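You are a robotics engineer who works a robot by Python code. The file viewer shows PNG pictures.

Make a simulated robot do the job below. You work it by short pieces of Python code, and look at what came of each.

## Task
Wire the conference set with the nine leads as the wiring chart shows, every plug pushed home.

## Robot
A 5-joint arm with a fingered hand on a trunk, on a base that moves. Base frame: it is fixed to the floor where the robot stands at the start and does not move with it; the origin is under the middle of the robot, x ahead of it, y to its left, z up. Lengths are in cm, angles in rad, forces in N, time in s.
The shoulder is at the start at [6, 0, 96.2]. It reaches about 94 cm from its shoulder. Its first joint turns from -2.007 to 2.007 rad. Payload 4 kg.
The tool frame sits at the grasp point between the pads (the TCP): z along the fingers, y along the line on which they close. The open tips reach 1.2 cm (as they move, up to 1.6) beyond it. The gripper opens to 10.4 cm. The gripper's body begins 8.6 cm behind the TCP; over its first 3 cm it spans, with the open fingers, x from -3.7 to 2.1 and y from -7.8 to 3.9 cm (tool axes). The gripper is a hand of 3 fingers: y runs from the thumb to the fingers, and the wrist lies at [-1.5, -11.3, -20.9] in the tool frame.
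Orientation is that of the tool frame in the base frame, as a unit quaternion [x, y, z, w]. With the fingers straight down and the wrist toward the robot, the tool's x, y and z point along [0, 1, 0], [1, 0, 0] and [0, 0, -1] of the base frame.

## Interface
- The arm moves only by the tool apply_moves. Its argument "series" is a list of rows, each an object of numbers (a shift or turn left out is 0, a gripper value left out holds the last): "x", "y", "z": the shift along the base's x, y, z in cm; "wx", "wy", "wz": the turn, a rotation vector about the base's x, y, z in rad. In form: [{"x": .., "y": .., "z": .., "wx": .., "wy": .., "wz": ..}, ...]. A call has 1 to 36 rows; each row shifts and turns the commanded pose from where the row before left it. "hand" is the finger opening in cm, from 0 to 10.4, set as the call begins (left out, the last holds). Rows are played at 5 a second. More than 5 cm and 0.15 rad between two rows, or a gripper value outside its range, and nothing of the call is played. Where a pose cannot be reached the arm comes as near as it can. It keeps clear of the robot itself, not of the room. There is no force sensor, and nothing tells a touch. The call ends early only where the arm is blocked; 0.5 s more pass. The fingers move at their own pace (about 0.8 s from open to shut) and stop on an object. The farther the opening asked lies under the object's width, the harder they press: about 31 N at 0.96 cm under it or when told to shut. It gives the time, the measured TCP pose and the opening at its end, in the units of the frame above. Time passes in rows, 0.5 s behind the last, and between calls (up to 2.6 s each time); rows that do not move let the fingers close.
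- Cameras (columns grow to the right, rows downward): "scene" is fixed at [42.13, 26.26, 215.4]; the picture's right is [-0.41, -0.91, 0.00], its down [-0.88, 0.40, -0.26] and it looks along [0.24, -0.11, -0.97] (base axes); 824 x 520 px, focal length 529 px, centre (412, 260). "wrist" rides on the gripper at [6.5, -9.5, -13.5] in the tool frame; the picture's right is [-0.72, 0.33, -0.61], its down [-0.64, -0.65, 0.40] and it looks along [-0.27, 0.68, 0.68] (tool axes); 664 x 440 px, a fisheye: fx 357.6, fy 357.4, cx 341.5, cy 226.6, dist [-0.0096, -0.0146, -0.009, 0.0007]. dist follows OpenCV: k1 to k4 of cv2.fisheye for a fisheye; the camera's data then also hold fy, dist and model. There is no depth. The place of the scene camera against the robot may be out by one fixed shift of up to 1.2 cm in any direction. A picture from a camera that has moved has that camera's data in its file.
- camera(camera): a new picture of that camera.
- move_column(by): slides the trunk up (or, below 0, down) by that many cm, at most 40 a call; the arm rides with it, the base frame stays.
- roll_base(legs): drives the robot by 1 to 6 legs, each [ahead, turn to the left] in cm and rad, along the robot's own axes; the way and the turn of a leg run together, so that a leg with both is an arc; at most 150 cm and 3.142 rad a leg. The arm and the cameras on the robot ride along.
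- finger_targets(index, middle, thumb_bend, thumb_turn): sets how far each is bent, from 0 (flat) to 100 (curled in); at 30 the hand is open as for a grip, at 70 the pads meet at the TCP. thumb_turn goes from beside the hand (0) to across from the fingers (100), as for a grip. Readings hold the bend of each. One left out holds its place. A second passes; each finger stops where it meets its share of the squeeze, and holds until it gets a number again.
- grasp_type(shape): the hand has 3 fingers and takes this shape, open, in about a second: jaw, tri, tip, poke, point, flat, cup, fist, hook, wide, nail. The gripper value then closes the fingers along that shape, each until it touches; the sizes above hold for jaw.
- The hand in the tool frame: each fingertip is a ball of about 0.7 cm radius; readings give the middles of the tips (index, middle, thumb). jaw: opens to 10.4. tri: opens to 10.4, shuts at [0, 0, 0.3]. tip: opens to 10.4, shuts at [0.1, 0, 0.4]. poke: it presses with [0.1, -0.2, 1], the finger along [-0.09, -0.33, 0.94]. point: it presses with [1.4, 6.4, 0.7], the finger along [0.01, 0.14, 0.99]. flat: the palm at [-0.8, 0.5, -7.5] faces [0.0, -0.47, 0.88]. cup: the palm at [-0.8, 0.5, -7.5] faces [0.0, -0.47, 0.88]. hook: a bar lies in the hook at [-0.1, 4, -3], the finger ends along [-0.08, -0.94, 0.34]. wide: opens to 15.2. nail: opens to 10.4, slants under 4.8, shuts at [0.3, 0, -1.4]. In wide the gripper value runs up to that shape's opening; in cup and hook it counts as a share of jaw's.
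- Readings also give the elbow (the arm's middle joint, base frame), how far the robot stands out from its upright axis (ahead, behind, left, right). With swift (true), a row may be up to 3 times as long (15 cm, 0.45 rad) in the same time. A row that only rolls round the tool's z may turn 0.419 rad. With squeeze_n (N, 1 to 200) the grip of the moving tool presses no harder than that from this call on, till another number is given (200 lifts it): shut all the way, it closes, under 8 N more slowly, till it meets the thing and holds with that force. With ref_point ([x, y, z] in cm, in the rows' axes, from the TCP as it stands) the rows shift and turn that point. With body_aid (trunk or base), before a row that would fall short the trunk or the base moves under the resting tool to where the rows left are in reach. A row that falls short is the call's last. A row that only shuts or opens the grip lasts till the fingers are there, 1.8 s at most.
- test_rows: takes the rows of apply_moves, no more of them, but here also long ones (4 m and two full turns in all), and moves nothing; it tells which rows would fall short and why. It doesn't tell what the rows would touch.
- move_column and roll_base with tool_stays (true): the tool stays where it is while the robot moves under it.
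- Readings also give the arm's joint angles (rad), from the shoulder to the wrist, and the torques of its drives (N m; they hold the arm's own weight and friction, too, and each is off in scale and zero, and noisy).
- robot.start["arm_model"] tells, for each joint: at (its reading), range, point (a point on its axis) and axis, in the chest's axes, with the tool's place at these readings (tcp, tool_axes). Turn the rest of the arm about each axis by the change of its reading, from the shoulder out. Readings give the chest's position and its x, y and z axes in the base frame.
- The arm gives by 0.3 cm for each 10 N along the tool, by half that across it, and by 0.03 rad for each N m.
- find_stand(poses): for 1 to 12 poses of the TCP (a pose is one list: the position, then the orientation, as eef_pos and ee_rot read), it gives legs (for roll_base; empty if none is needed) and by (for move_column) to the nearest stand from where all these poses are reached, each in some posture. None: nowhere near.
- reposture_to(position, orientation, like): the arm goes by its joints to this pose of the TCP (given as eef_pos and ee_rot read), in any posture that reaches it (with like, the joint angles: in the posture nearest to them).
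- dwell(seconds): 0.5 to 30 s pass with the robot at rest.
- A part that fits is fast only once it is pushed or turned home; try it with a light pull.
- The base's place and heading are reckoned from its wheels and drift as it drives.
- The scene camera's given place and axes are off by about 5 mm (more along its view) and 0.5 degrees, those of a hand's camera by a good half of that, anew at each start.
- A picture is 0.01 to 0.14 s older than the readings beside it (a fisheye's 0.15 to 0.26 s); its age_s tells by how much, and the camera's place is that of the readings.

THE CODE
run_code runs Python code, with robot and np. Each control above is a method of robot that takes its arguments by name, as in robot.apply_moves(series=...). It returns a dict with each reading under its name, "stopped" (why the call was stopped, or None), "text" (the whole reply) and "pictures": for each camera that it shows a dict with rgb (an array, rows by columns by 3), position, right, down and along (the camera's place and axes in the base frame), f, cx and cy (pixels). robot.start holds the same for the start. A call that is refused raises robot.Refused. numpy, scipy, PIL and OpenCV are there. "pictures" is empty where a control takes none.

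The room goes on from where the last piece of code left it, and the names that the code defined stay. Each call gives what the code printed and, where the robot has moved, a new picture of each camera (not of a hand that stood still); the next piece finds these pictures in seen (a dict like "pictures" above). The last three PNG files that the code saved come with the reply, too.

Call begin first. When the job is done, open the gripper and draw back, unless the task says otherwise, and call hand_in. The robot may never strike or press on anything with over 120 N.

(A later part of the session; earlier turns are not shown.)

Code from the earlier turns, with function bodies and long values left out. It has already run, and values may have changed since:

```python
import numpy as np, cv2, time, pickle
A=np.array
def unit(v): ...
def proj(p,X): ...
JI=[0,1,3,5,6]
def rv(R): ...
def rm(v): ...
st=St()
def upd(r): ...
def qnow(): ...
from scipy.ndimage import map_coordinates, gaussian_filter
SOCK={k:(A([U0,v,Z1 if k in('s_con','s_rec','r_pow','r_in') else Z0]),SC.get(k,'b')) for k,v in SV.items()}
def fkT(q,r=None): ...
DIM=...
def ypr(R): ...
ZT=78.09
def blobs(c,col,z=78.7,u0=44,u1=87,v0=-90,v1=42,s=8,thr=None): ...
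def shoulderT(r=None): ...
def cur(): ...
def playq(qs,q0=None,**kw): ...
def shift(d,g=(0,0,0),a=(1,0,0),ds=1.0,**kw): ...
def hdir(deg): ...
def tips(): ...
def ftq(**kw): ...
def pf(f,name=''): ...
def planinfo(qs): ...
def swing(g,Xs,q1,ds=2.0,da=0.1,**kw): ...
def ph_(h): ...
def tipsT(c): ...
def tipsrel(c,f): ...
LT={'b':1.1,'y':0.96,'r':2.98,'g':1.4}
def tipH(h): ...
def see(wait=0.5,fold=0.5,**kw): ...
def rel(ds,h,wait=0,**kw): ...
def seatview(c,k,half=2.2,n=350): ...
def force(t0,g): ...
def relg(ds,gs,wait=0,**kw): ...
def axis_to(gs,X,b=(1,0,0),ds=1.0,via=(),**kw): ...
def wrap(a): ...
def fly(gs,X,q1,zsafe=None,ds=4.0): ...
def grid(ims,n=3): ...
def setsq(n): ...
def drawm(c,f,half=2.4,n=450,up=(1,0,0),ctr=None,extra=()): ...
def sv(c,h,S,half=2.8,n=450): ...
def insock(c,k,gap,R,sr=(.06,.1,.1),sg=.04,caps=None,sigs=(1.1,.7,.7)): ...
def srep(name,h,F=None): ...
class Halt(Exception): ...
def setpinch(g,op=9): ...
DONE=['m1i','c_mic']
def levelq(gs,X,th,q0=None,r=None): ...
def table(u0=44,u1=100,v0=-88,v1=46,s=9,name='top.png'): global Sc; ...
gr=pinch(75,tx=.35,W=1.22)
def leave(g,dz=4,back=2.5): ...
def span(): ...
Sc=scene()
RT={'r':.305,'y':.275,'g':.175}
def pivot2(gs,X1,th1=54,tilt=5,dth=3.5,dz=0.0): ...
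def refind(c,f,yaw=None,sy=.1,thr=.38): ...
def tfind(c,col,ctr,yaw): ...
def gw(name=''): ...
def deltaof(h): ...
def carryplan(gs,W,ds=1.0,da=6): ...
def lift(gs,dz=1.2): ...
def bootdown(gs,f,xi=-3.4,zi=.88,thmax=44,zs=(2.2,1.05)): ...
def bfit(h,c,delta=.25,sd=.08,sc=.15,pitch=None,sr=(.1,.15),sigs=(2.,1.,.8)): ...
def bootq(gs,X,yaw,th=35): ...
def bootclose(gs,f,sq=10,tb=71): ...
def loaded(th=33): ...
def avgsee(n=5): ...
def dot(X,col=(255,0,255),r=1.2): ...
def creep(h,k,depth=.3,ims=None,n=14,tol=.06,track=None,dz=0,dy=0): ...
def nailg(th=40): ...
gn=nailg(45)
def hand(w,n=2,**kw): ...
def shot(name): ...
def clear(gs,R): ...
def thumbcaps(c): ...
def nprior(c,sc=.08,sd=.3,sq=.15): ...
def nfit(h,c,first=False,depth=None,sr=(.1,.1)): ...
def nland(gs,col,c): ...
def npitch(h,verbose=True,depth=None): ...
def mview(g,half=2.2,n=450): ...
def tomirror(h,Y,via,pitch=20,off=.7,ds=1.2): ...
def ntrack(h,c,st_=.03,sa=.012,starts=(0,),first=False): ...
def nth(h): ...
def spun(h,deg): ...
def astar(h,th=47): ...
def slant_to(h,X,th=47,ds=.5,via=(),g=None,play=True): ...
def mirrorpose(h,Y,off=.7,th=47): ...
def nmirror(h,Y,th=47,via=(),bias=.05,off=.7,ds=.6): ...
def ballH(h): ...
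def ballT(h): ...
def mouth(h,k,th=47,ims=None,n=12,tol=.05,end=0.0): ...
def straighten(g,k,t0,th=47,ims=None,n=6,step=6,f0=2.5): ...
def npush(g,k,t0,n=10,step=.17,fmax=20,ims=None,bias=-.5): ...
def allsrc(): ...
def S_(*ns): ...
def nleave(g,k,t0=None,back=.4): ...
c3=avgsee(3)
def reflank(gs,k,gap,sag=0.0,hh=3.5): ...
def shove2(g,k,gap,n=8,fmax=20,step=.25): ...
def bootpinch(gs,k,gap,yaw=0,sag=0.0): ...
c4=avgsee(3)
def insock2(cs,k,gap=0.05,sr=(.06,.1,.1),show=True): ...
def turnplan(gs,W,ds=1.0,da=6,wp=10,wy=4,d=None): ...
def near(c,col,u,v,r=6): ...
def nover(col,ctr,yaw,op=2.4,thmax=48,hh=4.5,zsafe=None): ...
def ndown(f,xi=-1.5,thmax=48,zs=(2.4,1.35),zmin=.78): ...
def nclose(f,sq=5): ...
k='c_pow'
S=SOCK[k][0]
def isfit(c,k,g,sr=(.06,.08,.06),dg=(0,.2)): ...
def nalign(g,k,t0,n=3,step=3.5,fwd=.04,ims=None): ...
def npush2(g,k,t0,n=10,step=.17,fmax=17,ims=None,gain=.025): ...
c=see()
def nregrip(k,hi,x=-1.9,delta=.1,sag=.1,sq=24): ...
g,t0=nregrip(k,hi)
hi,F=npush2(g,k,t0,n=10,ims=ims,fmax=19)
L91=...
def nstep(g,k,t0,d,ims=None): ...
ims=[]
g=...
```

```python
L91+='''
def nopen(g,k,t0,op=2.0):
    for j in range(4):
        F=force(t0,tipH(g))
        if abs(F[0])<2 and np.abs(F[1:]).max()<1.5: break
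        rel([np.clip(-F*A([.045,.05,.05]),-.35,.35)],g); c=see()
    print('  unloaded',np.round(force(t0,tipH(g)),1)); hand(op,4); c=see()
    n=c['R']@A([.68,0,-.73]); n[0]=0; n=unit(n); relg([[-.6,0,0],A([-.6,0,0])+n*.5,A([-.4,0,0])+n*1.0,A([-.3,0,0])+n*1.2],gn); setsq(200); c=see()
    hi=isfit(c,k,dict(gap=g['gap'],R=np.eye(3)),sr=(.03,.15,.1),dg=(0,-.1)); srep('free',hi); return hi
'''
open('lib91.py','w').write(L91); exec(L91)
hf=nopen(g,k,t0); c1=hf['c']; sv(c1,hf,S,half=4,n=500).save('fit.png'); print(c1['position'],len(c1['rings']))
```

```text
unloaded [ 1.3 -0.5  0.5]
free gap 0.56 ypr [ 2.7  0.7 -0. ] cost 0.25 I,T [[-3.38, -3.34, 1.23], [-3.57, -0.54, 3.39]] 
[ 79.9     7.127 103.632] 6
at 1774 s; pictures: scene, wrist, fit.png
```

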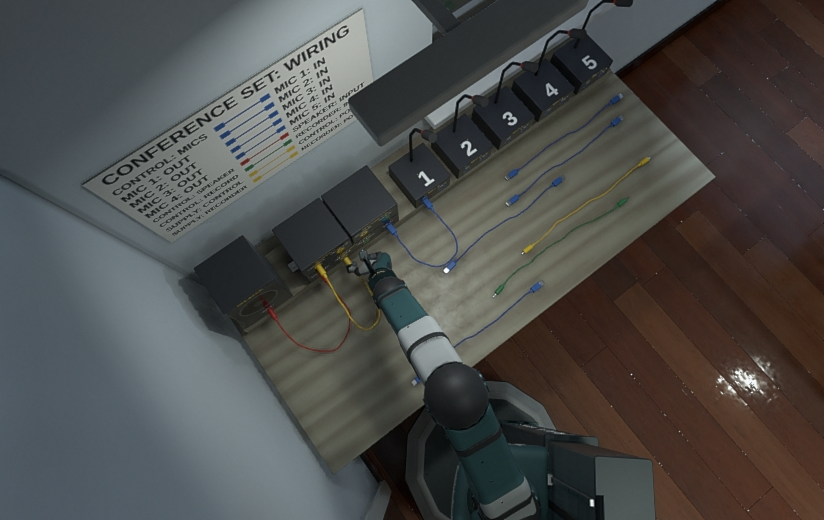

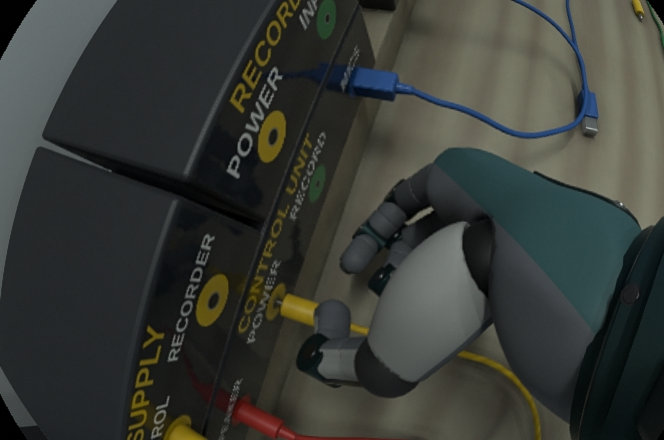

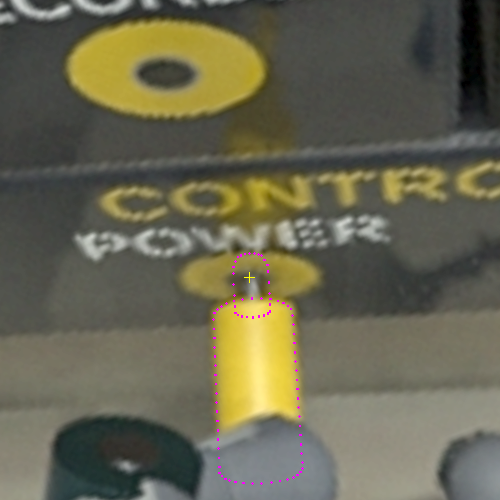

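```python
L91+='''
def toboot(gs,k,gap,cs=(),hh=2.2):
    """open pinch from above to either side of the boot; the plug's pose from all views on the way"""
    S,col=SOCK[k]; L=DIM[col]['Lb']; g=dict(gs); setpinch(gs,7); T=tips(); g['g']=(T[0]+T[2])/2; cs=list(cs)
    X=S-A([gap+L+1.4,0,0]); P,R=cur(); z=max((P+R@g['g'])[2],X[2]+hh)
    axis_to(g,X+A([-.4,0,hh]),via=[A([X[0]-.5,X[1],z])],ds=1.2); cs.append(see()); axis_to(g,X+A([0,0,.5]),ds=.7); cs.append(see())
    hi=insock2(cs,k,gap,sr=(.06,.2,.1)); hi['c']=cs[-1]; hi['rear']=hi['p']-hi['R'][:,0]*L; print('  rear-S',np.round(hi['rear']-S,2)); return hi
def bootpinch2(gs,k,hi,lift=.18):
    S,col=SOCK[k]; g=dict(gs); T=tips(); g['g']=(T[0]+T[2])/2; c=hi['c']; B=hi['rear']-hi['R'][:,0]*1.05
    y=c['R']@g['y']; y[0]=0; y=unit(y); n=np.cross(y,[1.,0,0]); n*=np.sign(n[2]); I=tipsT(c)[0]; d=B+n*lift+y*.97-I; relg([d*A([1,.5,.3]),d*A([0,.5,.7])],g)
    ftq(thumb_bend=gs['tb']+3); setsq(10); ftq(thumb_bend=70); T=tips(); g['g']=(T[0]+T[2])/2; print('  boot span %.2f'%np.linalg.norm(T[0]-T[2])); return g
'''
open('lib91.py','w').write(L91); exec(L91)
hb=toboot(gr,k,.55,[c1]); sv(hb['c'],hb,S,half=4,n=500).save('fit.png')
```

```text
c_pow gap 0.530 [ 2.1  7.8 -0.1] [-0.53 -0.05  0.03] cost 0.25
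  rear-S [-3.1  -0.14 -0.33]
at 1780 s; pictures: scene, wrist, fit.png
```

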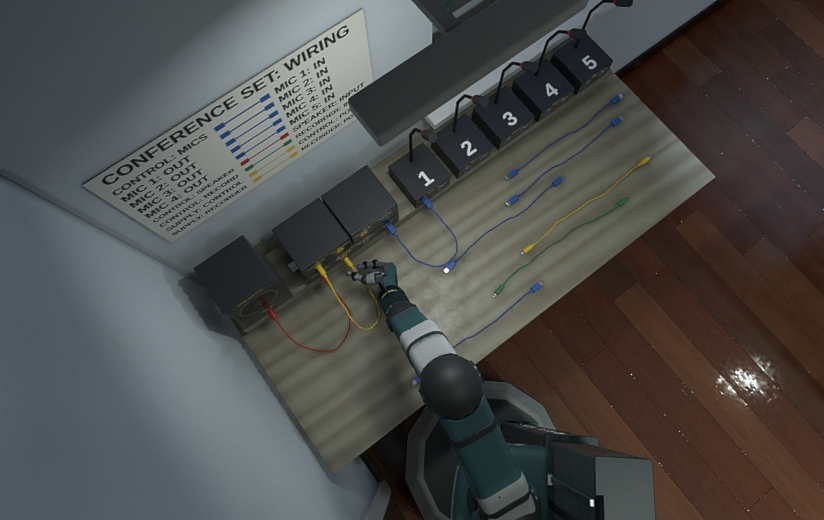

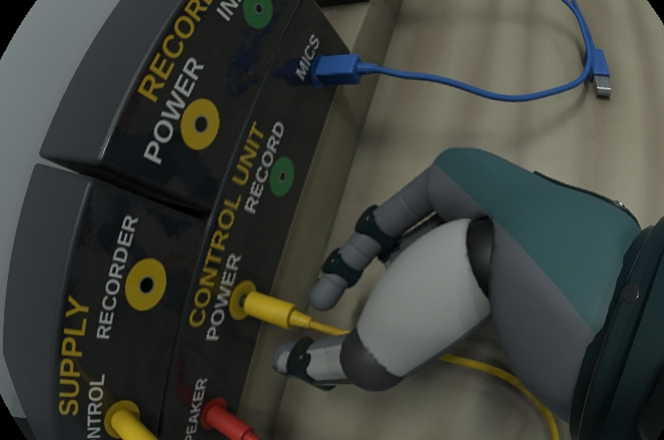

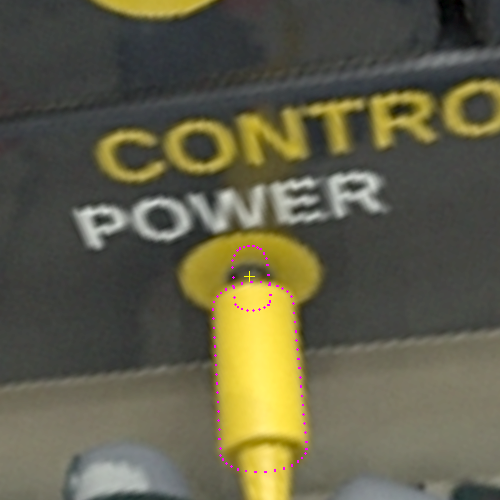

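```python
L91+='''
def shove3(g,k,hi,lift=.18,n=12,fmax=19,step=.22,ims=None):
    """push by the boot, keeping the pinch on the socket's axis"""
    S,col=SOCK[k]; L=DIM[col]['Lb']; c=see(); t0=tq(); F=np.zeros(3); y=c['R']@g['y']; y[0]=0; n_=np.cross(unit(y),[1.,0,0]); n_*=np.sign(n_[2]); gap=hi['gap']; still=0
    for j in range(n):
        T=tipsT(c)[[0,2]]-S; e=(T.mean(0)-n_*lift)[1:]; far=np.linalg.norm(e)>.22 and j<3
        lat=np.clip(-e*.6,-.25,.25) if np.abs(F[1:]).max()<3 else np.clip(-e*.3,-.1,.1)-F[1:]*.012
        relg([[.08 if far else step if F[0]<12 else .15,*lat]],g); c=see(); F=force(t0,g['g']); T=tipsT(c)[[0,2]]-S
        hi=min([insock(c,k,g0,np.eye(3),sr=(.02,.02,.06)) for g0 in (gap,max(0,gap-.3))],key=lambda x:x['med']); gap=hi['gap']
        print('  push gap %.2f'%gap,np.round(ypr(hi['R'])[:2],1),'F',np.round(F,1),'mid',np.round(T.mean(0),2),'span %.2f'%np.linalg.norm(T[0]-T[1]),'cost %.2f'%hi['med'],'rings',len(c['rings']))
        if ims is not None: ims.append(seatview(c,k,2.8,300))
        if F[0]>fmax or F[2]<-7 or T[:,0].mean()>-(L+.15): break
    return gap,F
'''
open('lib91.py','w').write(L91); exec(L91)
gb=bootpinch2(gr,k,hb); ims=[]; gap,F=shove3(gb,k,hb,ims=ims); grid(ims[-8:],4).save('push.png')
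```

```text
boot span 1.76
  push gap 0.64 [4.4 5.3] F [1.1 1.3 0.9] mid [-4.   -0.31 -0.44] span 1.60 cost 0.39 rings 6
  push gap 0.60 [3.5 4.1] F [3.  2.3 1.2] mid [-3.99 -0.18 -0.23] span 1.60 cost 0.29 rings 5
  push gap 0.54 [2.7 1.9] F [4.5 2.6 0.8] mid [-3.98 -0.12  0.03] span 1.60 cost 0.26 rings 6
  push gap 0.47 [2.7 1.7] F [7.1 3.1 0.8] mid [-3.89 -0.1   0.  ] span 1.57 cost 0.26 rings 5
  push gap 0.24 [2.9 0.9] F [6.7 2.8 0.9] mid [-3.66 -0.13  0.09] span 1.58 cost 0.34 rings 6
  push gap 0.08 [3.6 0.8] F [7.1 3.  1. ] mid [-3.53 -0.19  0.14] span 1.52 cost 0.30 rings 5
  push gap 0.08 [ 1.2 -0.5] F [8.7 2.  1.3] mid [-3.45 -0.03  0.1 ] span 1.64 cost 0.36 rings 5
  push gap 0.06 [ 1.6 -0.3] F [13.1  2.   1.3] mid [-3.43 -0.05  0.11] span 1.64 cost 0.36 rings 5
  push gap 0.06 [ 0.5 -1.1] F [16.4  2.9  2.6] mid [-3.34  0.03  0.22] span 1.69 cost 0.32 rings 5
  push gap 0.04 [ 0.8 -0.5] F [17.7  2.7  1.8] mid [-3.31  0.    0.15] span 1.69 cost 0.32 rings 5
  push gap 0.01 [1.1 0.4] F [19.8  1.5  2.2] mid [-3.29 -0.02  0.08] span 1.73 cost 0.32 rings 5
at 1795 s; pictures: scene, wrist, push.png
```

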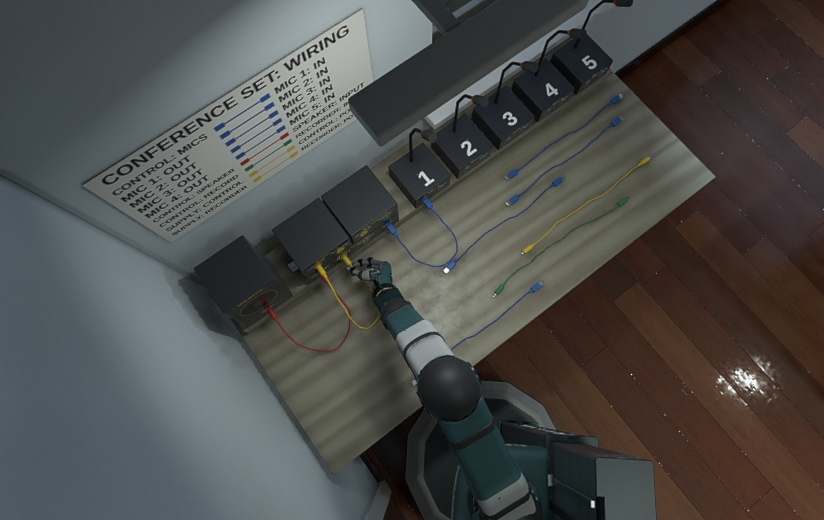

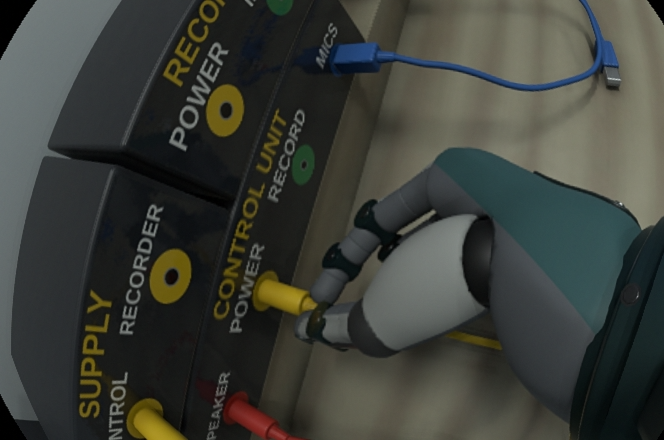

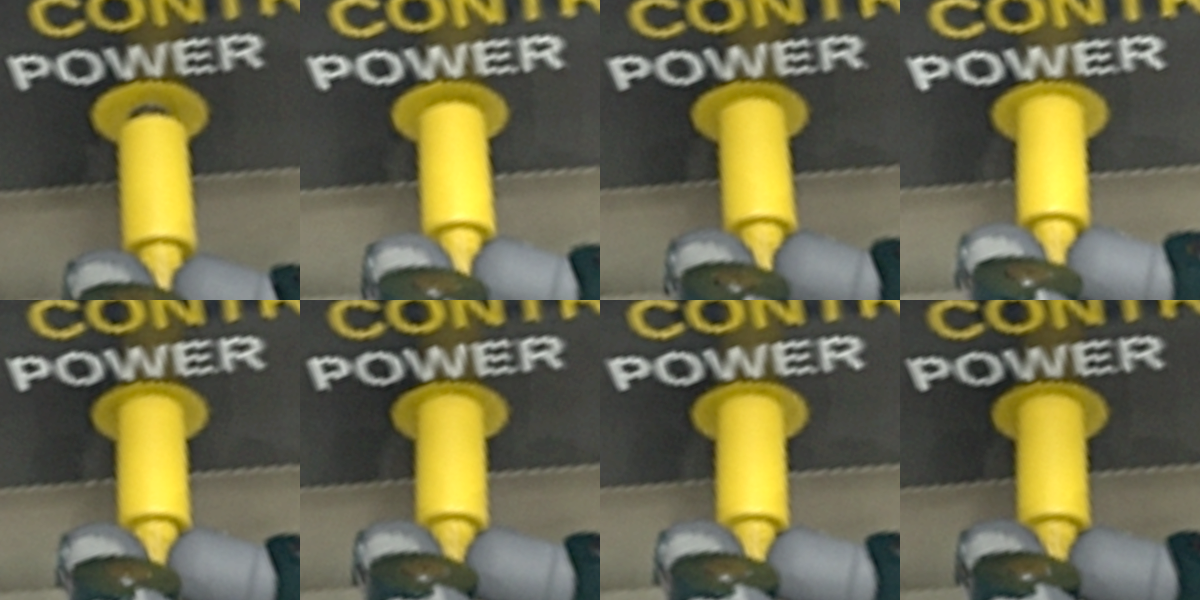

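```python
relg([[-.3,0,0]],gb); c=leave(gb,dz=4,back=2.0); ca=avgsee(2); relg([[-1,2.5,2],[0,3,1.5],[0,2,0]],gr); cb=avgsee(2)
insock2([ca,cb],k); insock2([ca,cb],'s_con'); grid([seatview(ca,k,2.4,400),seatview(cb,k,2.4,400)],2).save('home.png'); DONE.append(k)
table(44,96,-88,42,s=9)
for col in 'gyb': print(col,[(np.round(b[0],1).tolist(),round(float(b[1])),round(b[2],1)) for b in blobs(Sc,col,u0=46,u1=83,v0=-85,v1=20)])
```

```text
c_pow gap 0.169 [ 1.8 -4.   0.1] [-0.17 -0.03  0.06] cost 0.32
s_con gap 0.047 [-0.9  1.6  0. ] [-0.05 -0.03  0.11] cost 0.39
g [([61.8, -30.7], 91, 2.3), ([61.6, -72.6], 90, 0.9), ([57.8, -17.8], 102, 2.4), ([56.4, -59.4], 91, 2.1)]
y [([61.7, -30.7], 90, 2.5), ([61.6, -72.5], 90, 1.4)]
b [([80.8, -41.4], 90, 2.9), ([80.7, -79.2], 91, 2.2), ([75.4, -74.6], 93, 2.7), ([74.8, -36.8], 92, 3.0), ([71.6, -49.4], 92, 3.0), ([70.5, -11.8], 100, 3.0), ([52.5, -25.6], 89, 3.0)]
at 1802 s; pictures: scene, wrist, home.png, top.png
```

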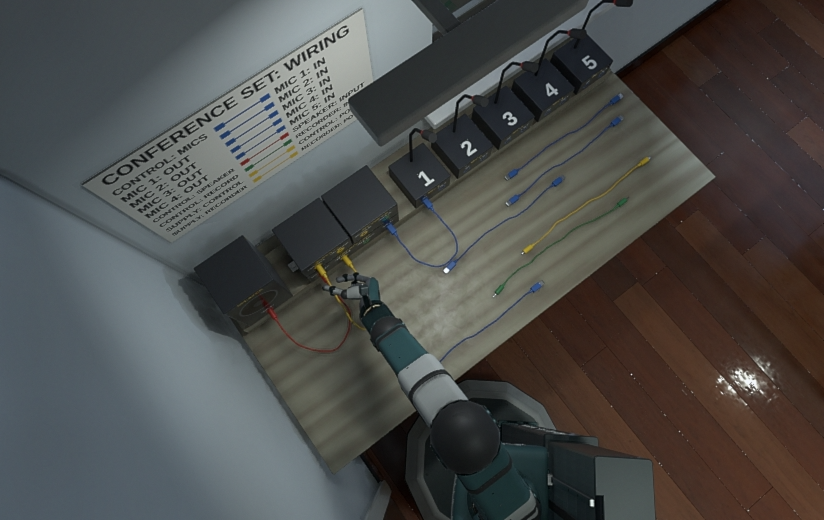

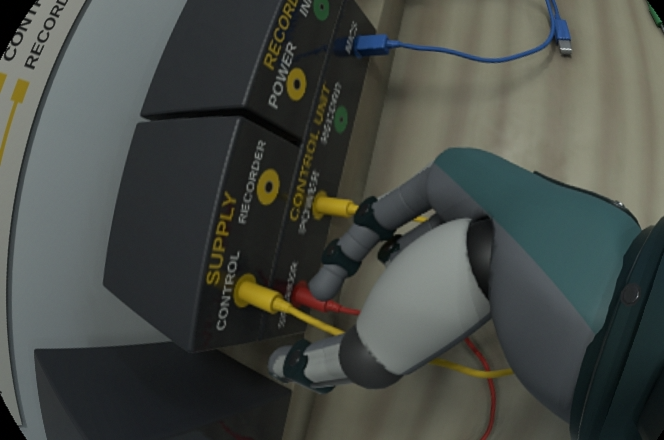

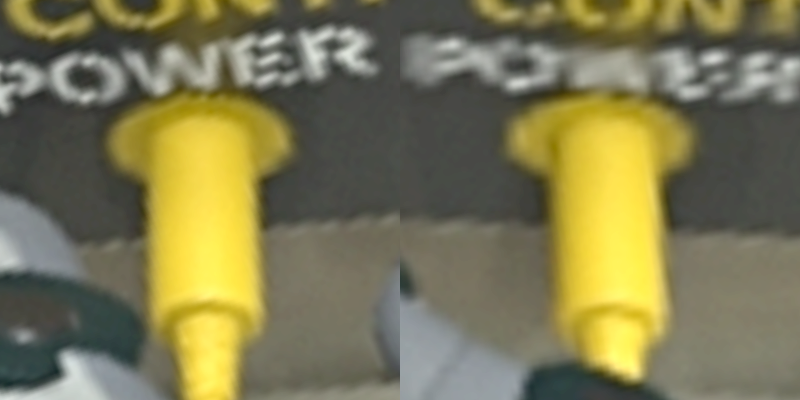

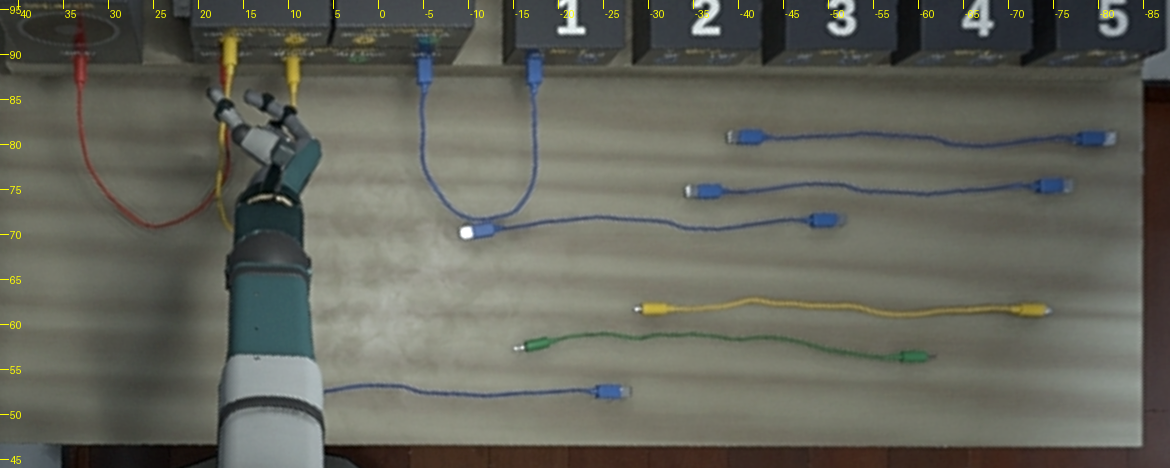

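```python
L91+='''
def edgegap(c,k,show=False):
    """gap from the step in brightness at the front edge of the plug's body"""
    S,col=SOCK[k]; D=DIM[col]; w=unit(S-c['position']); gs_=np.arange(-0.3,.75,0.02); ys=np.linspace(-.2,.2,5)
    up=unit(-w+A([w[0],0,0])); lat=np.cross(up,[1.,0,0]); r=np.sqrt(D['rb']**2-ys**2)-.02
    X=S+up*r[None,:,None]-A([1.,0,0])*(gs_[:,None,None]+.02)+ys[None,:,None]*lat
    uv=proj(c,X).astype(np.float32); V=cv2.remap(c['rgb'].astype(np.float32),uv[...,0],uv[...,1],cv2.INTER_LINEAR)[...,:2].mean((1,2))
    if show: print(np.round(V[::2]).astype(int))
    g=np.gradient(gaussian_filter(V,1.)); g[gs_<-.1]=0; return gs_[g.argmax()],np.degrees(np.arcsin(w[0]))
'''
open('lib91.py','w').write(L91); exec(L91)
for n,cc,kk in (('c3 (0.15)',c3,'s_con'),('c4',c4,'s_con'),('ca',ca,'s_con'),('cb',cb,'s_con'),('ca',ca,'c_pow'),('cb',cb,'c_pow')): print(n,kk,np.round(edgegap(cc,kk,True),2))
insock2([ca,cb],k,sr=(.06,.01,.1)); 
```

```text
[ 50  62  71  79  78  75  75  76  81  90 102 111 117 121 124 125 126 127 128 128 128 128 129 129 130 130 130]
c3 (0.15) s_con [ 0.08 26.23]
[ 65  79  84  84  85  85  87  92 101 107 111 113 115 116 117 118 119 119 120 120 120 120 120 121 121 122 123]
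c4 s_con [ 0.   30.11]
[ 83  81  79  77  78  84  94 106 116 122 125 126 127 128 129 130 130 130 130 130 131 132 133 133 133 134 136]
ca s_con [-0.04 38.81]
[ 84  83  83  84  86  92 100 109 117 121 124 126 128 129 130 131 132 132 133 133 134 134 135 135 136 136 136]
cb s_con [-0.04 40.44]
[ 62  69  72  74  75  79  86  95 104 111 115 117 119 121 123 124 125 126 127 128 128 128 128 129 129 129 129]
ca c_pow [-0.02 34.06]
[ 66  75  80  83  86  90  93  98 104 109 113 117 119 121 123 124 124 125 126 126 127 127 127 127 127 127 128]
cb c_pow [ 0.   32.62]
c_pow gap 0.093 [ 1.8 -0.9  0. ] [-0.09 -0.03  0.1 ] cost 0.31
at 1802 s; pictures: none, as the robot has not moved
```

```python
print(DIM['g'],LT,RT)
relg([[-1,0,2],[-3,0,1.5],[-3,-1,0]],gr)
L92='''
def nhq(X,yaw,thmin=-25,thmax=48):
    d=A(X)[:2]-shoulderT()[:2]; az=np.degrees(np.arctan2(d[1],d[0]))-3; psi=np.clip(wrap(yaw-az),5,175)
    th=np.clip(np.degrees(np.arcsin(np.clip(np.tan(np.radians(37))/np.tan(np.radians(psi)),-1,1))),thmin,thmax); q,e=levelq(gn,A(X,float),th); y=fkT(q)[1]@gn['y']
    return q,e,th,np.degrees(np.arctan2(y[1],y[0]))+90
def nover(col,ctr,yaw,op=None,hh=4.5,zsafe=None,**kw):
    X=np.r_[A(ctr,float)[:2],ZT+hh]; q1,e,th,y2=nhq(X,yaw,**kw); mm=wrap(y2-yaw); print('nover: q',q1[JI],'lean %.1f mismatch %.1f'%(th,mm))
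    if e>0.05: raise Halt('no pick pose')
    P,R=cur()
    if (P+R@gn['g'])[2]<ZT+4: shift([0,0,ZT+5-(P+R@gn['g'])[2]],g=gn['g'],a=gn['y'])
    setsq(200); upd(robot.grasp_type(shape='nail')); hand(op or 2.4+max(0,abs(mm)-12)*.04,3)
    fly(gn,X+hdir(y2-90)*1.0-hdir(y2)*.8,q1,zsafe); c=see(); f=tfind(c,col,ctr,yaw); pf(f); return f
def ndown(f,xi=-1.5,zs=(2.4,1.35),zmin=.78,**kw):
    """come down round a plug till the nails stand on the table"""
    for z in zs:
        X=f['p']+f['R'][:,0]*xi; X[2]=ZT+z; q1,e,th,y2=nhq(X,f['yaw'],**kw)
        if e>.05 or np.abs(q1-qnow()).max()>.6: raise Halt('grab pose %s'%q1)
        T=tips(); gm=(T[0]+T[2])/2; swing(gm,[X],q1,ds=1 if z>1.5 else .5); c=see(); f=refind(c,f,sy=.1)
    t0=tq(); T=tipsT(c)[[0,2]]; X=f['p']+f['R'][:,0]*xi; d=X-T.mean(0); d[2]=0
    print('down: yaw %.1f mismatch %.1f lean %.1f'%(f['yaw'],wrap(y2-f['yaw']),th),'I,T',np.round((T-f['p'])@f['R'],2).tolist(),'cost %.2f'%f['med'])
    if f['med']>.7 or np.linalg.norm(d)>.6: drawm(c,f).save('halt.png'); raise Halt('down')
    for j in range(4):
        hz=tipsT(c)[[0,2],2]-ZT; d[2]=-np.clip(hz.min()-.9,.08,.45); shift(d,g=gn['g'],a=gn['y'],ds=.25); d[:]=0; c=see(); F=force(t0,gn['g']); hz=tipsT(c)[[0,2],2]-ZT
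        print('  heights',np.round(hz,2),'F',np.round(F,1))
        if F[2]<-1.5 or hz.min()<zmin: break
    f=refind(c,f,sy=.05); f['t0']=t0; return f
'''
open('lib92.py','w').write(L92); exec(L92)
f=nover('g',(57.8,-17.8),102,zsafe=97); drawm(f['c'],f).save('fit.png')
```

```text
{'Lb': 2.6, 'rb': 0.62, 'Lt': 1.41, 'rp': 0.18, 'rt': 0.13, 'rr': 0.06} {'b': 1.27, 'y': 0.95, 'r': 3.01, 'g': 1.41} {'r': 0.305, 'y': 0.275, 'g': 0.175}
nover: q [ 1.596  0.529  2.292 -0.44  -0.659] lean -25.0 mismatch -24.4
 front [ 57.429 -16.432  78.699] ypr [101.3   0.    0. ] n 1629 cost 0.24 sd [0.006 0.008 0.002] [0.  0.2 0.3]
at 1814 s; pictures: scene, wrist, fit.png
```

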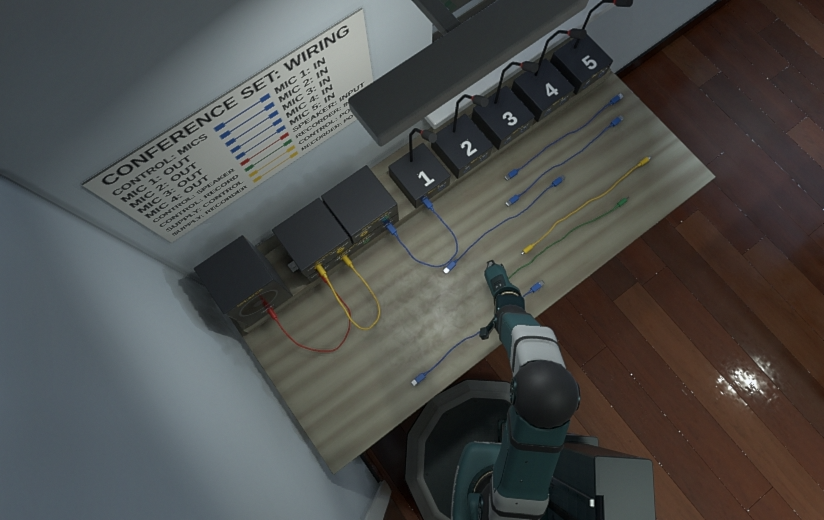

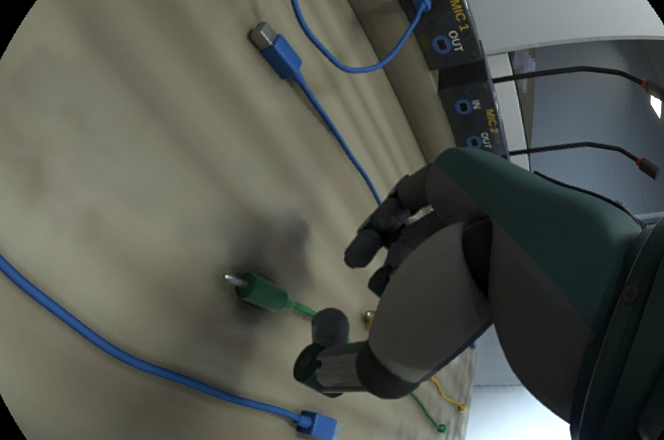

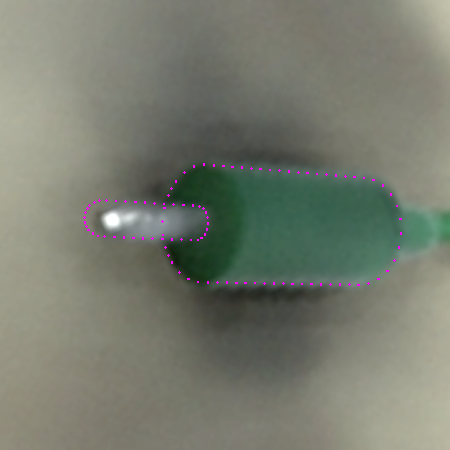

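```python
f=ndown(f,xi=-1.55); g=nclose(f); drawm(g['c'],g).save('fit.png')
qs=pivot2(gn,(60,-5),th1=5,tilt=0,dth=2.5); print(planinfo(qs),qs[-1][JI])
```

```text
down: yaw 101.9 mismatch -24.4 lean -25.0 I,T [[-2.4, -1.92, 0.79], [-0.58, 2.02, 0.91]] cost 0.16
  heights [0.96 1.05] F [ 0.1 -0.4 -0.8]
  heights [0.84 0.94] F [-0.1  0.1  0. ]
  heights [0.85 0.95] F [-0.2  0.1  0. ]
  heights [0.74 0.85] F [-0.1 -0.  -0.1]
closed width 0.95 bend [75.0, 97.0, 50.0, 100.0] [ 0.4   0.69 -1.41] [ 0.27 -1.8  -1.47] span 2.49
  plug yaw 83.4 hand 77.7 I,T [[-1.31, -1.25, 0.13], [-1.15, 1.24, 0.25]] cost 0.15 F [ 0.1 -0.2 -0.9]
rows 12 zmin 76.6 umax 64.2 vmax 7.5 [ 1.388  0.556  2.405 -0.47   0.144]
at 1824 s; pictures: scene, wrist, fit.png
```

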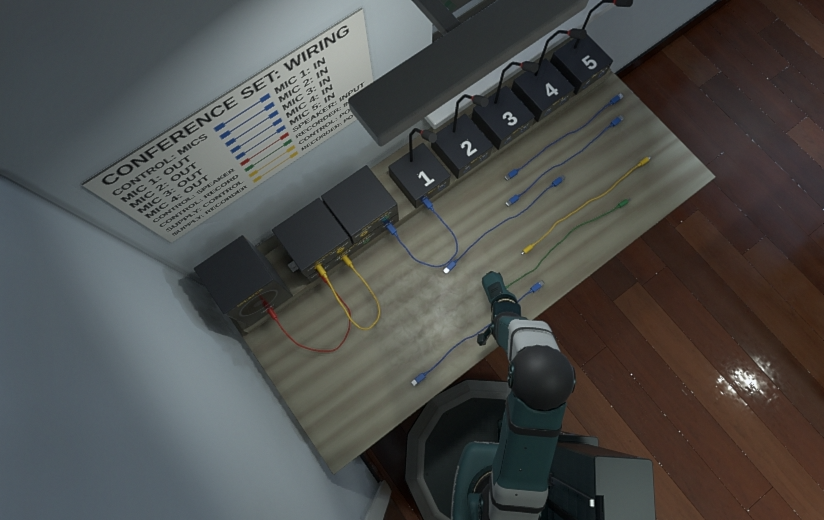

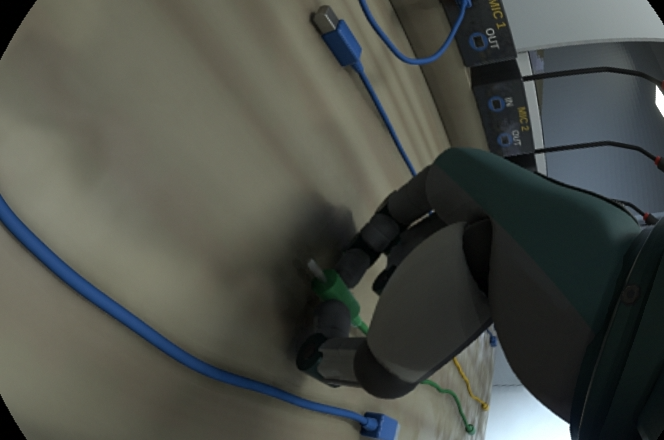

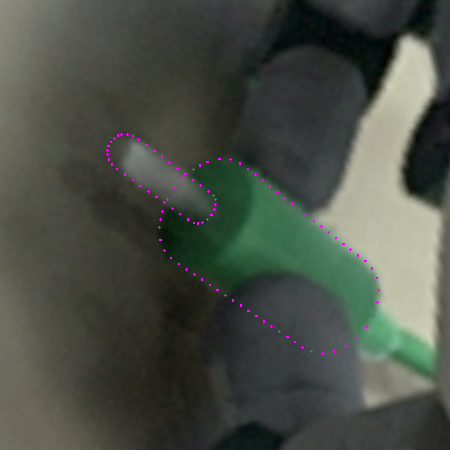

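```python
playq(pivot2(gn,(60,-5),th1=5,tilt=0,dth=2.5,dz=-.06)); c=see(); gw('mid'); g=nland(gn,'g',c); print('theta',nth(g)); im1=drawm(c,g)
if span()<2: raise Halt('lost')
qs=pivot2(gn,(70,-1),th1=52,tilt=0,dth=2.5,dz=-.06); print(planinfo(qs),qs[-1][JI]); playq(qs); c=see(); gw('end'); g=nland(gn,'g',c); print('theta',nth(g)); grid([im1,drawm(c,g)],2).save('fit.png')
```

```text
mid width 0.94 bend [76.0, 97.0, 50.0, 100.0] [ 0.38  0.65 -1.34] [ 0.17 -1.77 -1.48] span 2.43
  held: tip [ 3.001 -0.885 -1.817] axis [ 0.977 -0.1   -0.191] theta -15.2 side 35.9 ypr [59.5 15.9 -1.3] cost 0.26 I,M,T [[-1.39, -1.26, 0.04], [-1.76, -0.23, 4.21], [-1.33, 1.16, 0.21]]
theta -11.057225024607048
rows 19 zmin 75.7 umax 72.4 vmax 8.2 [ 1.241  0.874  2.308 -1.097  1.131]
end width 0.46 bend [75.0, 99.0, 50.0, 100.0] [ 0.4   0.67 -1.11] [ 0.23 -1.48 -1.37] span 2.17
  held: tip [ 1.922 -0.559  0.881] axis [ 0.616 -0.054  0.785] theta 50.5 side 39.6 ypr [25.6 -0.2  0.5] cost 0.34 I,M,T [[-1.16, -1.09, 0.04], [-5.31, 0.07, 1.81], [-1.35, 1.07, 0.05]]
theta 51.87324020166561
at 1832 s; pictures: scene, wrist, fit.png
```

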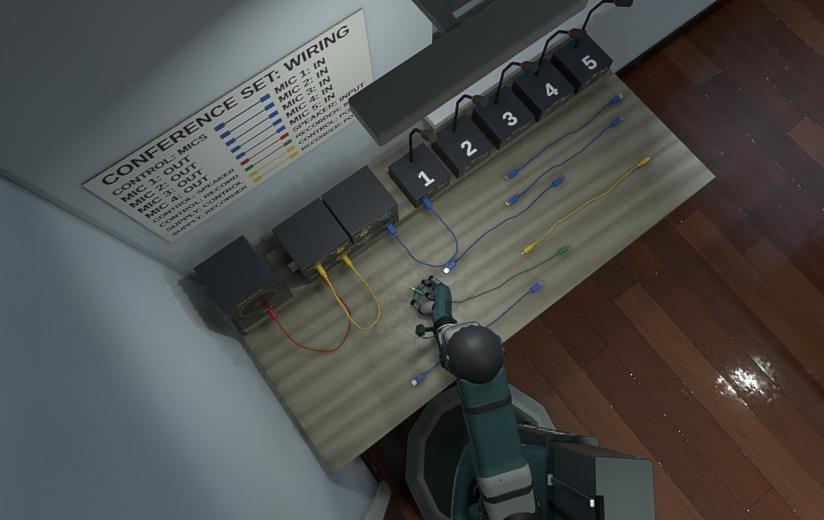

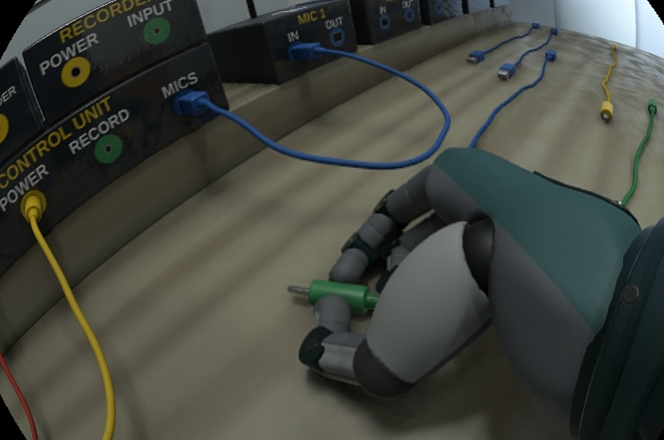

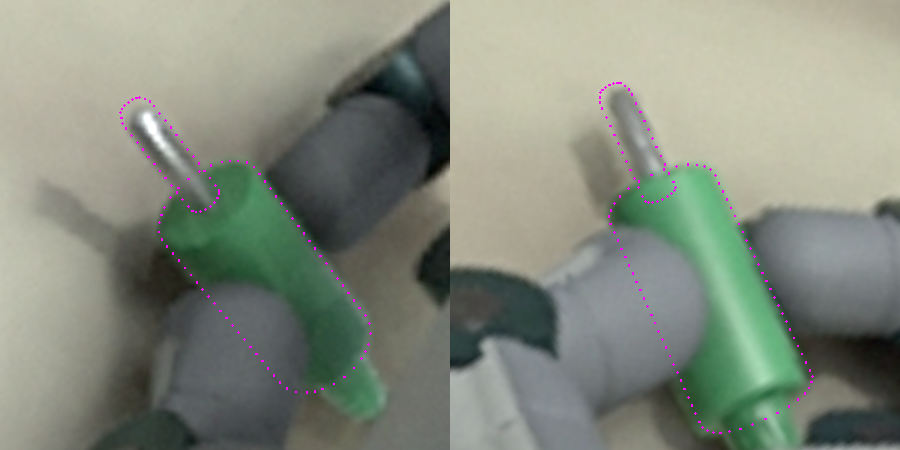

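```python
L92+='''
def nredo(g,xi=-1.6,thmax=50,op=2.8):
    """let go on the table and take the plug afresh"""
    hand(op,4); shift([0,0,.6],g=gn['g'],a=gn['y'],ds=.3); c=see(); f=tfind(c,g['col'],g['p']-g['R'][:,0]*1.3,ypr(g['R'])[0]-8); pf(f)
    f=ndown(f,xi=xi,zs=(1.35,),thmax=thmax); return nclose(f)
def nlift(col,sq=14,dz=1.4):
    hand(0,3,squeeze_n=min(sq,9)); shift([0,0,.6],g=gn['g'],a=gn['y'],ds=.3); hand(0,3,squeeze_n=sq); shift([0,0,dz],g=gn['g'],a=gn['y'],ds=.5); c=see(); gw('up')
    if span()<1.9: raise Halt('lost')
    h=nland(gn,col,c); h=npitch(h,False); ph_(h); print('theta %.1f'%nth(h)); return h
'''
open('lib92.py','w').write(L92); exec(L92)
g=nredo(g); h=nlift('g'); drawm(h['c'],h).save('fit.png')
```

```text
front [71.634  0.537 78.7  ] ypr [36.6  0.3 -0. ] n 1704 cost 0.35 sd [0.004 0.004 0.002] [0.  0.2 0.2]
down: yaw 41.7 mismatch -5.7 lean 29.8 I,T [[-1.75, -2.19, 0.66], [-1.43, 2.23, 0.8]] cost 0.27
  heights [0.89 1.03] F [-0.9  0.2  1.3]
  heights [0.9  1.03] F [-0.3  0.2  0.5]
  heights [0.8  0.93] F [-0.8  0.2  1.1]
  heights [0.72 0.92] F [-1.  -0.9 -1.6]
closed width 0.84 bend [75.0, 97.0, 50.0, 100.0] [ 0.29  1.   -1.43] [ 0.23 -1.41 -1.41] span 2.41
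  plug yaw 40.2 hand 35.7 I,T [[-1.73, -1.01, 0.22], [-1.58, 1.4, 0.19]] cost 0.30 F [-0.7 -0.2 -0. ]
up width 0.65 bend [75.0, 100.0, 50.0, 100.0] [ 0.41  0.83 -1.27] [ 0.23 -1.3  -1.49] span 2.15
  held: tip [ 2.883 -0.444  0.18 ] axis [ 0.881 -0.116  0.459] theta 22.6 side 39.5 ypr [42.2  2.4 -0.3] cost 0.32 I,M,T [[-1.58, -0.94, 0.14], [-4.72, 0.44, 3.58], [-1.59, 1.21, 0.26]]
  held: tip [ 2.767 -0.288  0.369] axis [ 0.854 -0.07   0.516] theta 28.1 side 38.4 ypr [39.6 -1.2 -0.2] cost 0.32 I,M,T [[-1.53, -0.92, 0.17], [-4.94, 0.31, 3.41], [-1.64, 1.22, 0.3]]
theta 31.1
at 1848 s; pictures: scene, wrist, fit.png
```

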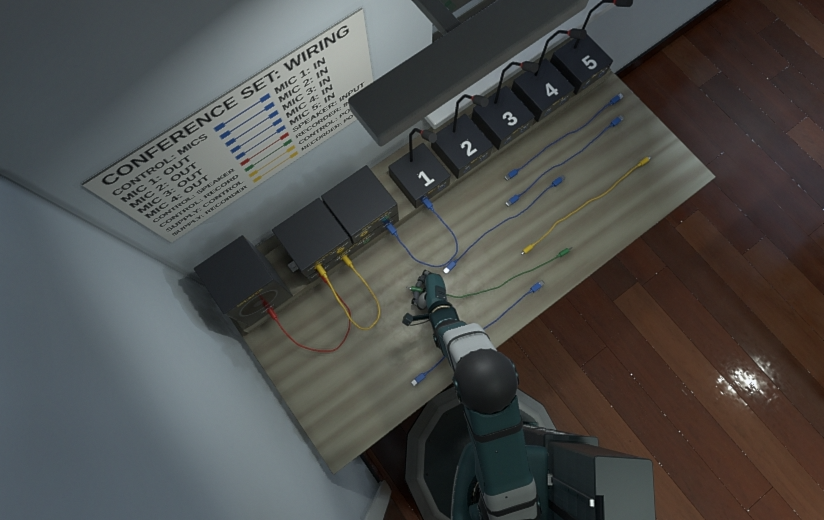

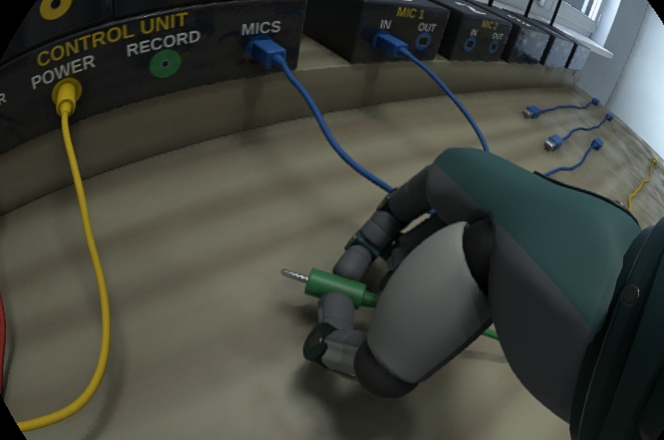

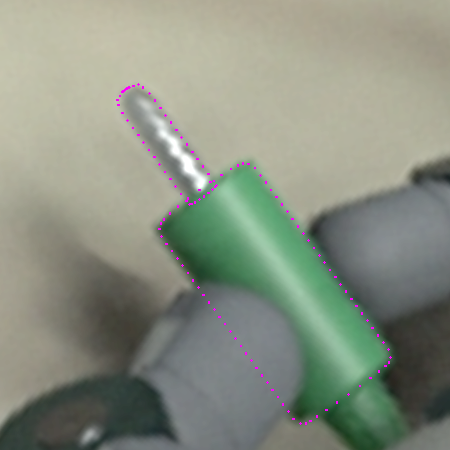

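```python
L92+='''
def nredo(g,xi=-1.6,th=50,op=3.0):
    """let go on the table and take the plug afresh at full lean"""
    c=see(); G=c['P']+c['R']@gn['g']
    if G[2]>ZT+1.05: shift([0,0,ZT+.93-G[2]],g=gn['g'],a=gn['y'],ds=.4)
    hand(op,4); shift([0,0,.7],g=gn['g'],a=gn['y'],ds=.35); c=see(); f=tfind(c,g['col'],G,ypr(g['R'])[0]); pf(f)
    f=ndown(f,xi=xi,zs=(1.6,1.3),thmin=th,thmax=th); return nclose(f)
'''
open('lib92.py','w').write(L92); exec(L92)
g=nredo(h); h=nlift('g'); drawm(h['c'],h).save('fit.png')
```

```text
front [71.628  0.734 78.7  ] ypr [43.4  0.  -0. ] n 1993 cost 0.26 sd [0.005 0.005 0.002] [0.  0.2 0.3]
down: yaw 35.1 mismatch -11.2 lean 50.0 I,T [[-1.95, -2.19, 0.72], [-1.14, 2.31, 0.74]] cost 0.33
  heights [1.06 1.08] F [ 0.9  0.8 -3.4]
closed width 0.64 bend [74.0, 97.0, 50.0, 100.0] [ 0.31  1.   -1.23] [ 0.25 -1.37 -1.36] span 2.37
  plug yaw 25.3 hand 24.0 I,T [[-1.51, -0.89, 0.23], [-1.6, 1.49, 0.27]] cost 0.48 F [-0.2  0.   0. ]
up width 0.63 bend [75.0, 100.0, 50.0, 100.0] [ 0.47  0.86 -1.34] [ 0.27 -1.38 -1.44] span 2.25
  held: tip [ 2.706 -0.7    0.107] axis [ 0.847 -0.203  0.492] theta 22.0 side 43.7 ypr [36.4 19.3 -2.5] cost 0.33 I,M,T [[-1.51, -0.98, 0.16], [-4.7, 0.91, 3.24], [-1.28, 1.25, 0.08]]
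  held: tip [ 2.706 -0.7    0.107] axis [ 0.847 -0.203  0.492] theta 22.0 side 43.7 ypr [36.4 19.3 -2.5] cost 0.33 I,M,T [[-1.51, -0.98, 0.16], [-4.7, 0.91, 3.24], [-1.28, 1.25, 0.08]]
theta 30.1
at 1864 s; pictures: scene, wrist, fit.png
```

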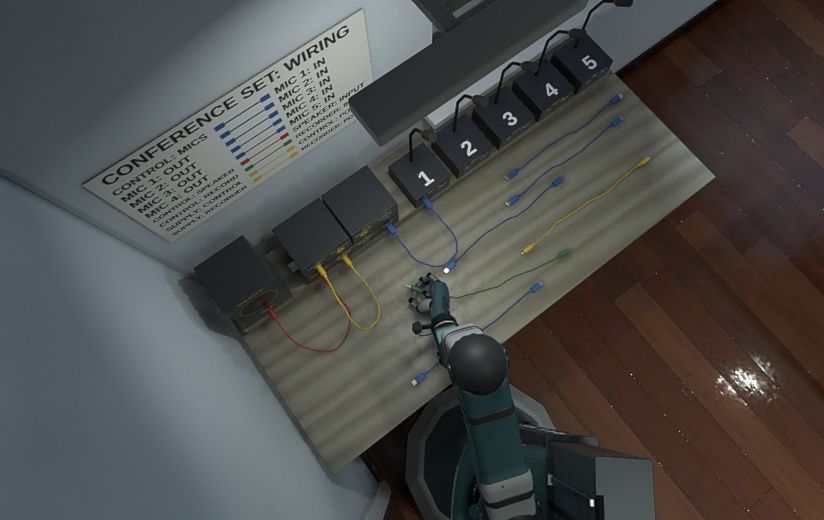

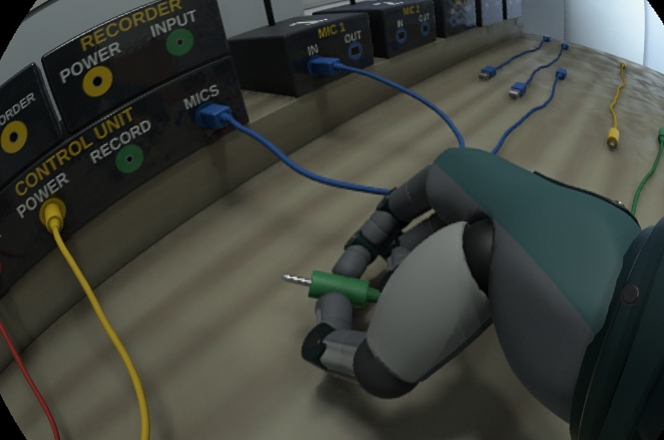

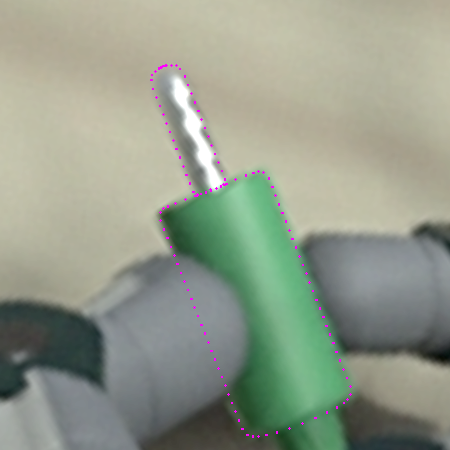

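```python
S_('handcaps','thumbcaps','mirror_depth','tipres','deltaof','ryaw','deepen','tipprior','knuck')
c=h['c']
for a,b,r in thumbcaps(c): print(np.round((a-c['P'])@c['R'],2),np.round((b-c['P'])@c['R'],2),r)
```

```text
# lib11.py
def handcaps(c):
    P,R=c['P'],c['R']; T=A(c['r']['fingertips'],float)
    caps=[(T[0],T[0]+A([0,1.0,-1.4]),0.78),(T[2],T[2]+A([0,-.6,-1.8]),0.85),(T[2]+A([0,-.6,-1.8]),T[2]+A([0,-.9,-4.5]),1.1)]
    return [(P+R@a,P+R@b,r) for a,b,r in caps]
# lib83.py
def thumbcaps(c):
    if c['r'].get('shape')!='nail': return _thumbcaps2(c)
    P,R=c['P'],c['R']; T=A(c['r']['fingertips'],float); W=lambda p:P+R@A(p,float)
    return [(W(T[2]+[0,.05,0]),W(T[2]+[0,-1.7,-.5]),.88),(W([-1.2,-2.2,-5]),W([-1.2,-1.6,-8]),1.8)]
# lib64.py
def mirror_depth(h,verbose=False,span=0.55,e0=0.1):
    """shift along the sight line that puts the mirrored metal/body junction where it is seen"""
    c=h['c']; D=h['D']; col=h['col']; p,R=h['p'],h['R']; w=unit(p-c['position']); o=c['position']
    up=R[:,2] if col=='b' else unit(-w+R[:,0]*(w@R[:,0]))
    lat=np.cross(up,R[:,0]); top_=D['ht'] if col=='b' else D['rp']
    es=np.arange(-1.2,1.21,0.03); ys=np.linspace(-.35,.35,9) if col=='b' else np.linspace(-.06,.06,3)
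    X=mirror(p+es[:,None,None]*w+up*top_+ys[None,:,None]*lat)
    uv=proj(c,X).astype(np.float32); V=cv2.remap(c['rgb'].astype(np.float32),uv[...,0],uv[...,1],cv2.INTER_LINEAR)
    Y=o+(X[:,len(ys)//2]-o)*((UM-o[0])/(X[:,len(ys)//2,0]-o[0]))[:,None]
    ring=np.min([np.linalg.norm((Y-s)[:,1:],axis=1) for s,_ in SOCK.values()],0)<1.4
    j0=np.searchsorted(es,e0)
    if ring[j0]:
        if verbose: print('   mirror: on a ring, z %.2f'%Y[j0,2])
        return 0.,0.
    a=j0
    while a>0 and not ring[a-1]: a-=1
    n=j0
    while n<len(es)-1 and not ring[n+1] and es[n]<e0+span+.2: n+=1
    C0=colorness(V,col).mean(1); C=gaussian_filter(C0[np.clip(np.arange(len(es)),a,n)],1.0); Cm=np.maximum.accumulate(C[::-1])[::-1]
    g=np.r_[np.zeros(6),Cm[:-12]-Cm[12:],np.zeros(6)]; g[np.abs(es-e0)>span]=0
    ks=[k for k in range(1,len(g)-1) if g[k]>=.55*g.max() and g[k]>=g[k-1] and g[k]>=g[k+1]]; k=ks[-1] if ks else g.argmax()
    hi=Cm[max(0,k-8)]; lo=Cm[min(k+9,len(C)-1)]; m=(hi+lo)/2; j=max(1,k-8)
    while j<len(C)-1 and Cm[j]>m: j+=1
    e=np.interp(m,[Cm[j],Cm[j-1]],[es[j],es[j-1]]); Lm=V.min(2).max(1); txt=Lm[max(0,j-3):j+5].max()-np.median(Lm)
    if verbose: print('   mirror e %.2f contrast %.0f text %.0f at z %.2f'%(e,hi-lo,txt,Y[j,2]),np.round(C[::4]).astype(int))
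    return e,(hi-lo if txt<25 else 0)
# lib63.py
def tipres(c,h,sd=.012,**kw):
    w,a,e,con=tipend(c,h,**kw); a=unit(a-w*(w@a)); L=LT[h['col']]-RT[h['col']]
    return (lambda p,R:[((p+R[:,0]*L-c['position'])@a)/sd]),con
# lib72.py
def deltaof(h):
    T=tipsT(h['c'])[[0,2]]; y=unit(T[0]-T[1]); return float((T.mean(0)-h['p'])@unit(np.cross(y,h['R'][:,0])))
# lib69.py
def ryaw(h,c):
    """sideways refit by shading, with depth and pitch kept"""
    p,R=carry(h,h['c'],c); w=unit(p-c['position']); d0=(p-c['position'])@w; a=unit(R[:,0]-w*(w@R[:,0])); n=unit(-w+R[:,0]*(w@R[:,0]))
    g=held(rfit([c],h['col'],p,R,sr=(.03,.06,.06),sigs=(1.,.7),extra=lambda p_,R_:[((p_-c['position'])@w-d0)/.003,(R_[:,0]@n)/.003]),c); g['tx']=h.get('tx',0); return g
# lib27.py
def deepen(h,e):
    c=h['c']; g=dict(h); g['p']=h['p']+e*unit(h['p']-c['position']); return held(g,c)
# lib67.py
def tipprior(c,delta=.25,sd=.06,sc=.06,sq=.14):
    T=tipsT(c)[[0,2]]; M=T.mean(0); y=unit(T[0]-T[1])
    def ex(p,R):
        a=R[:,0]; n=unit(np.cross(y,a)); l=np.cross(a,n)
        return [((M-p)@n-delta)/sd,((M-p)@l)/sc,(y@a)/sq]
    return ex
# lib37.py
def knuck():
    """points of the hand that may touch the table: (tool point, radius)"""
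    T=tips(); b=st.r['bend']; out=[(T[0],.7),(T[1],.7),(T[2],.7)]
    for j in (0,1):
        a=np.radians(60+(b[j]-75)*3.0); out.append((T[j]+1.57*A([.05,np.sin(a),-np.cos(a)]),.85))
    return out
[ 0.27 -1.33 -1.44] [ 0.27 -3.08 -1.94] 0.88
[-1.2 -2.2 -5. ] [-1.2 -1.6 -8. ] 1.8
at 1864 s; pictures: none, as the robot has not moved
```

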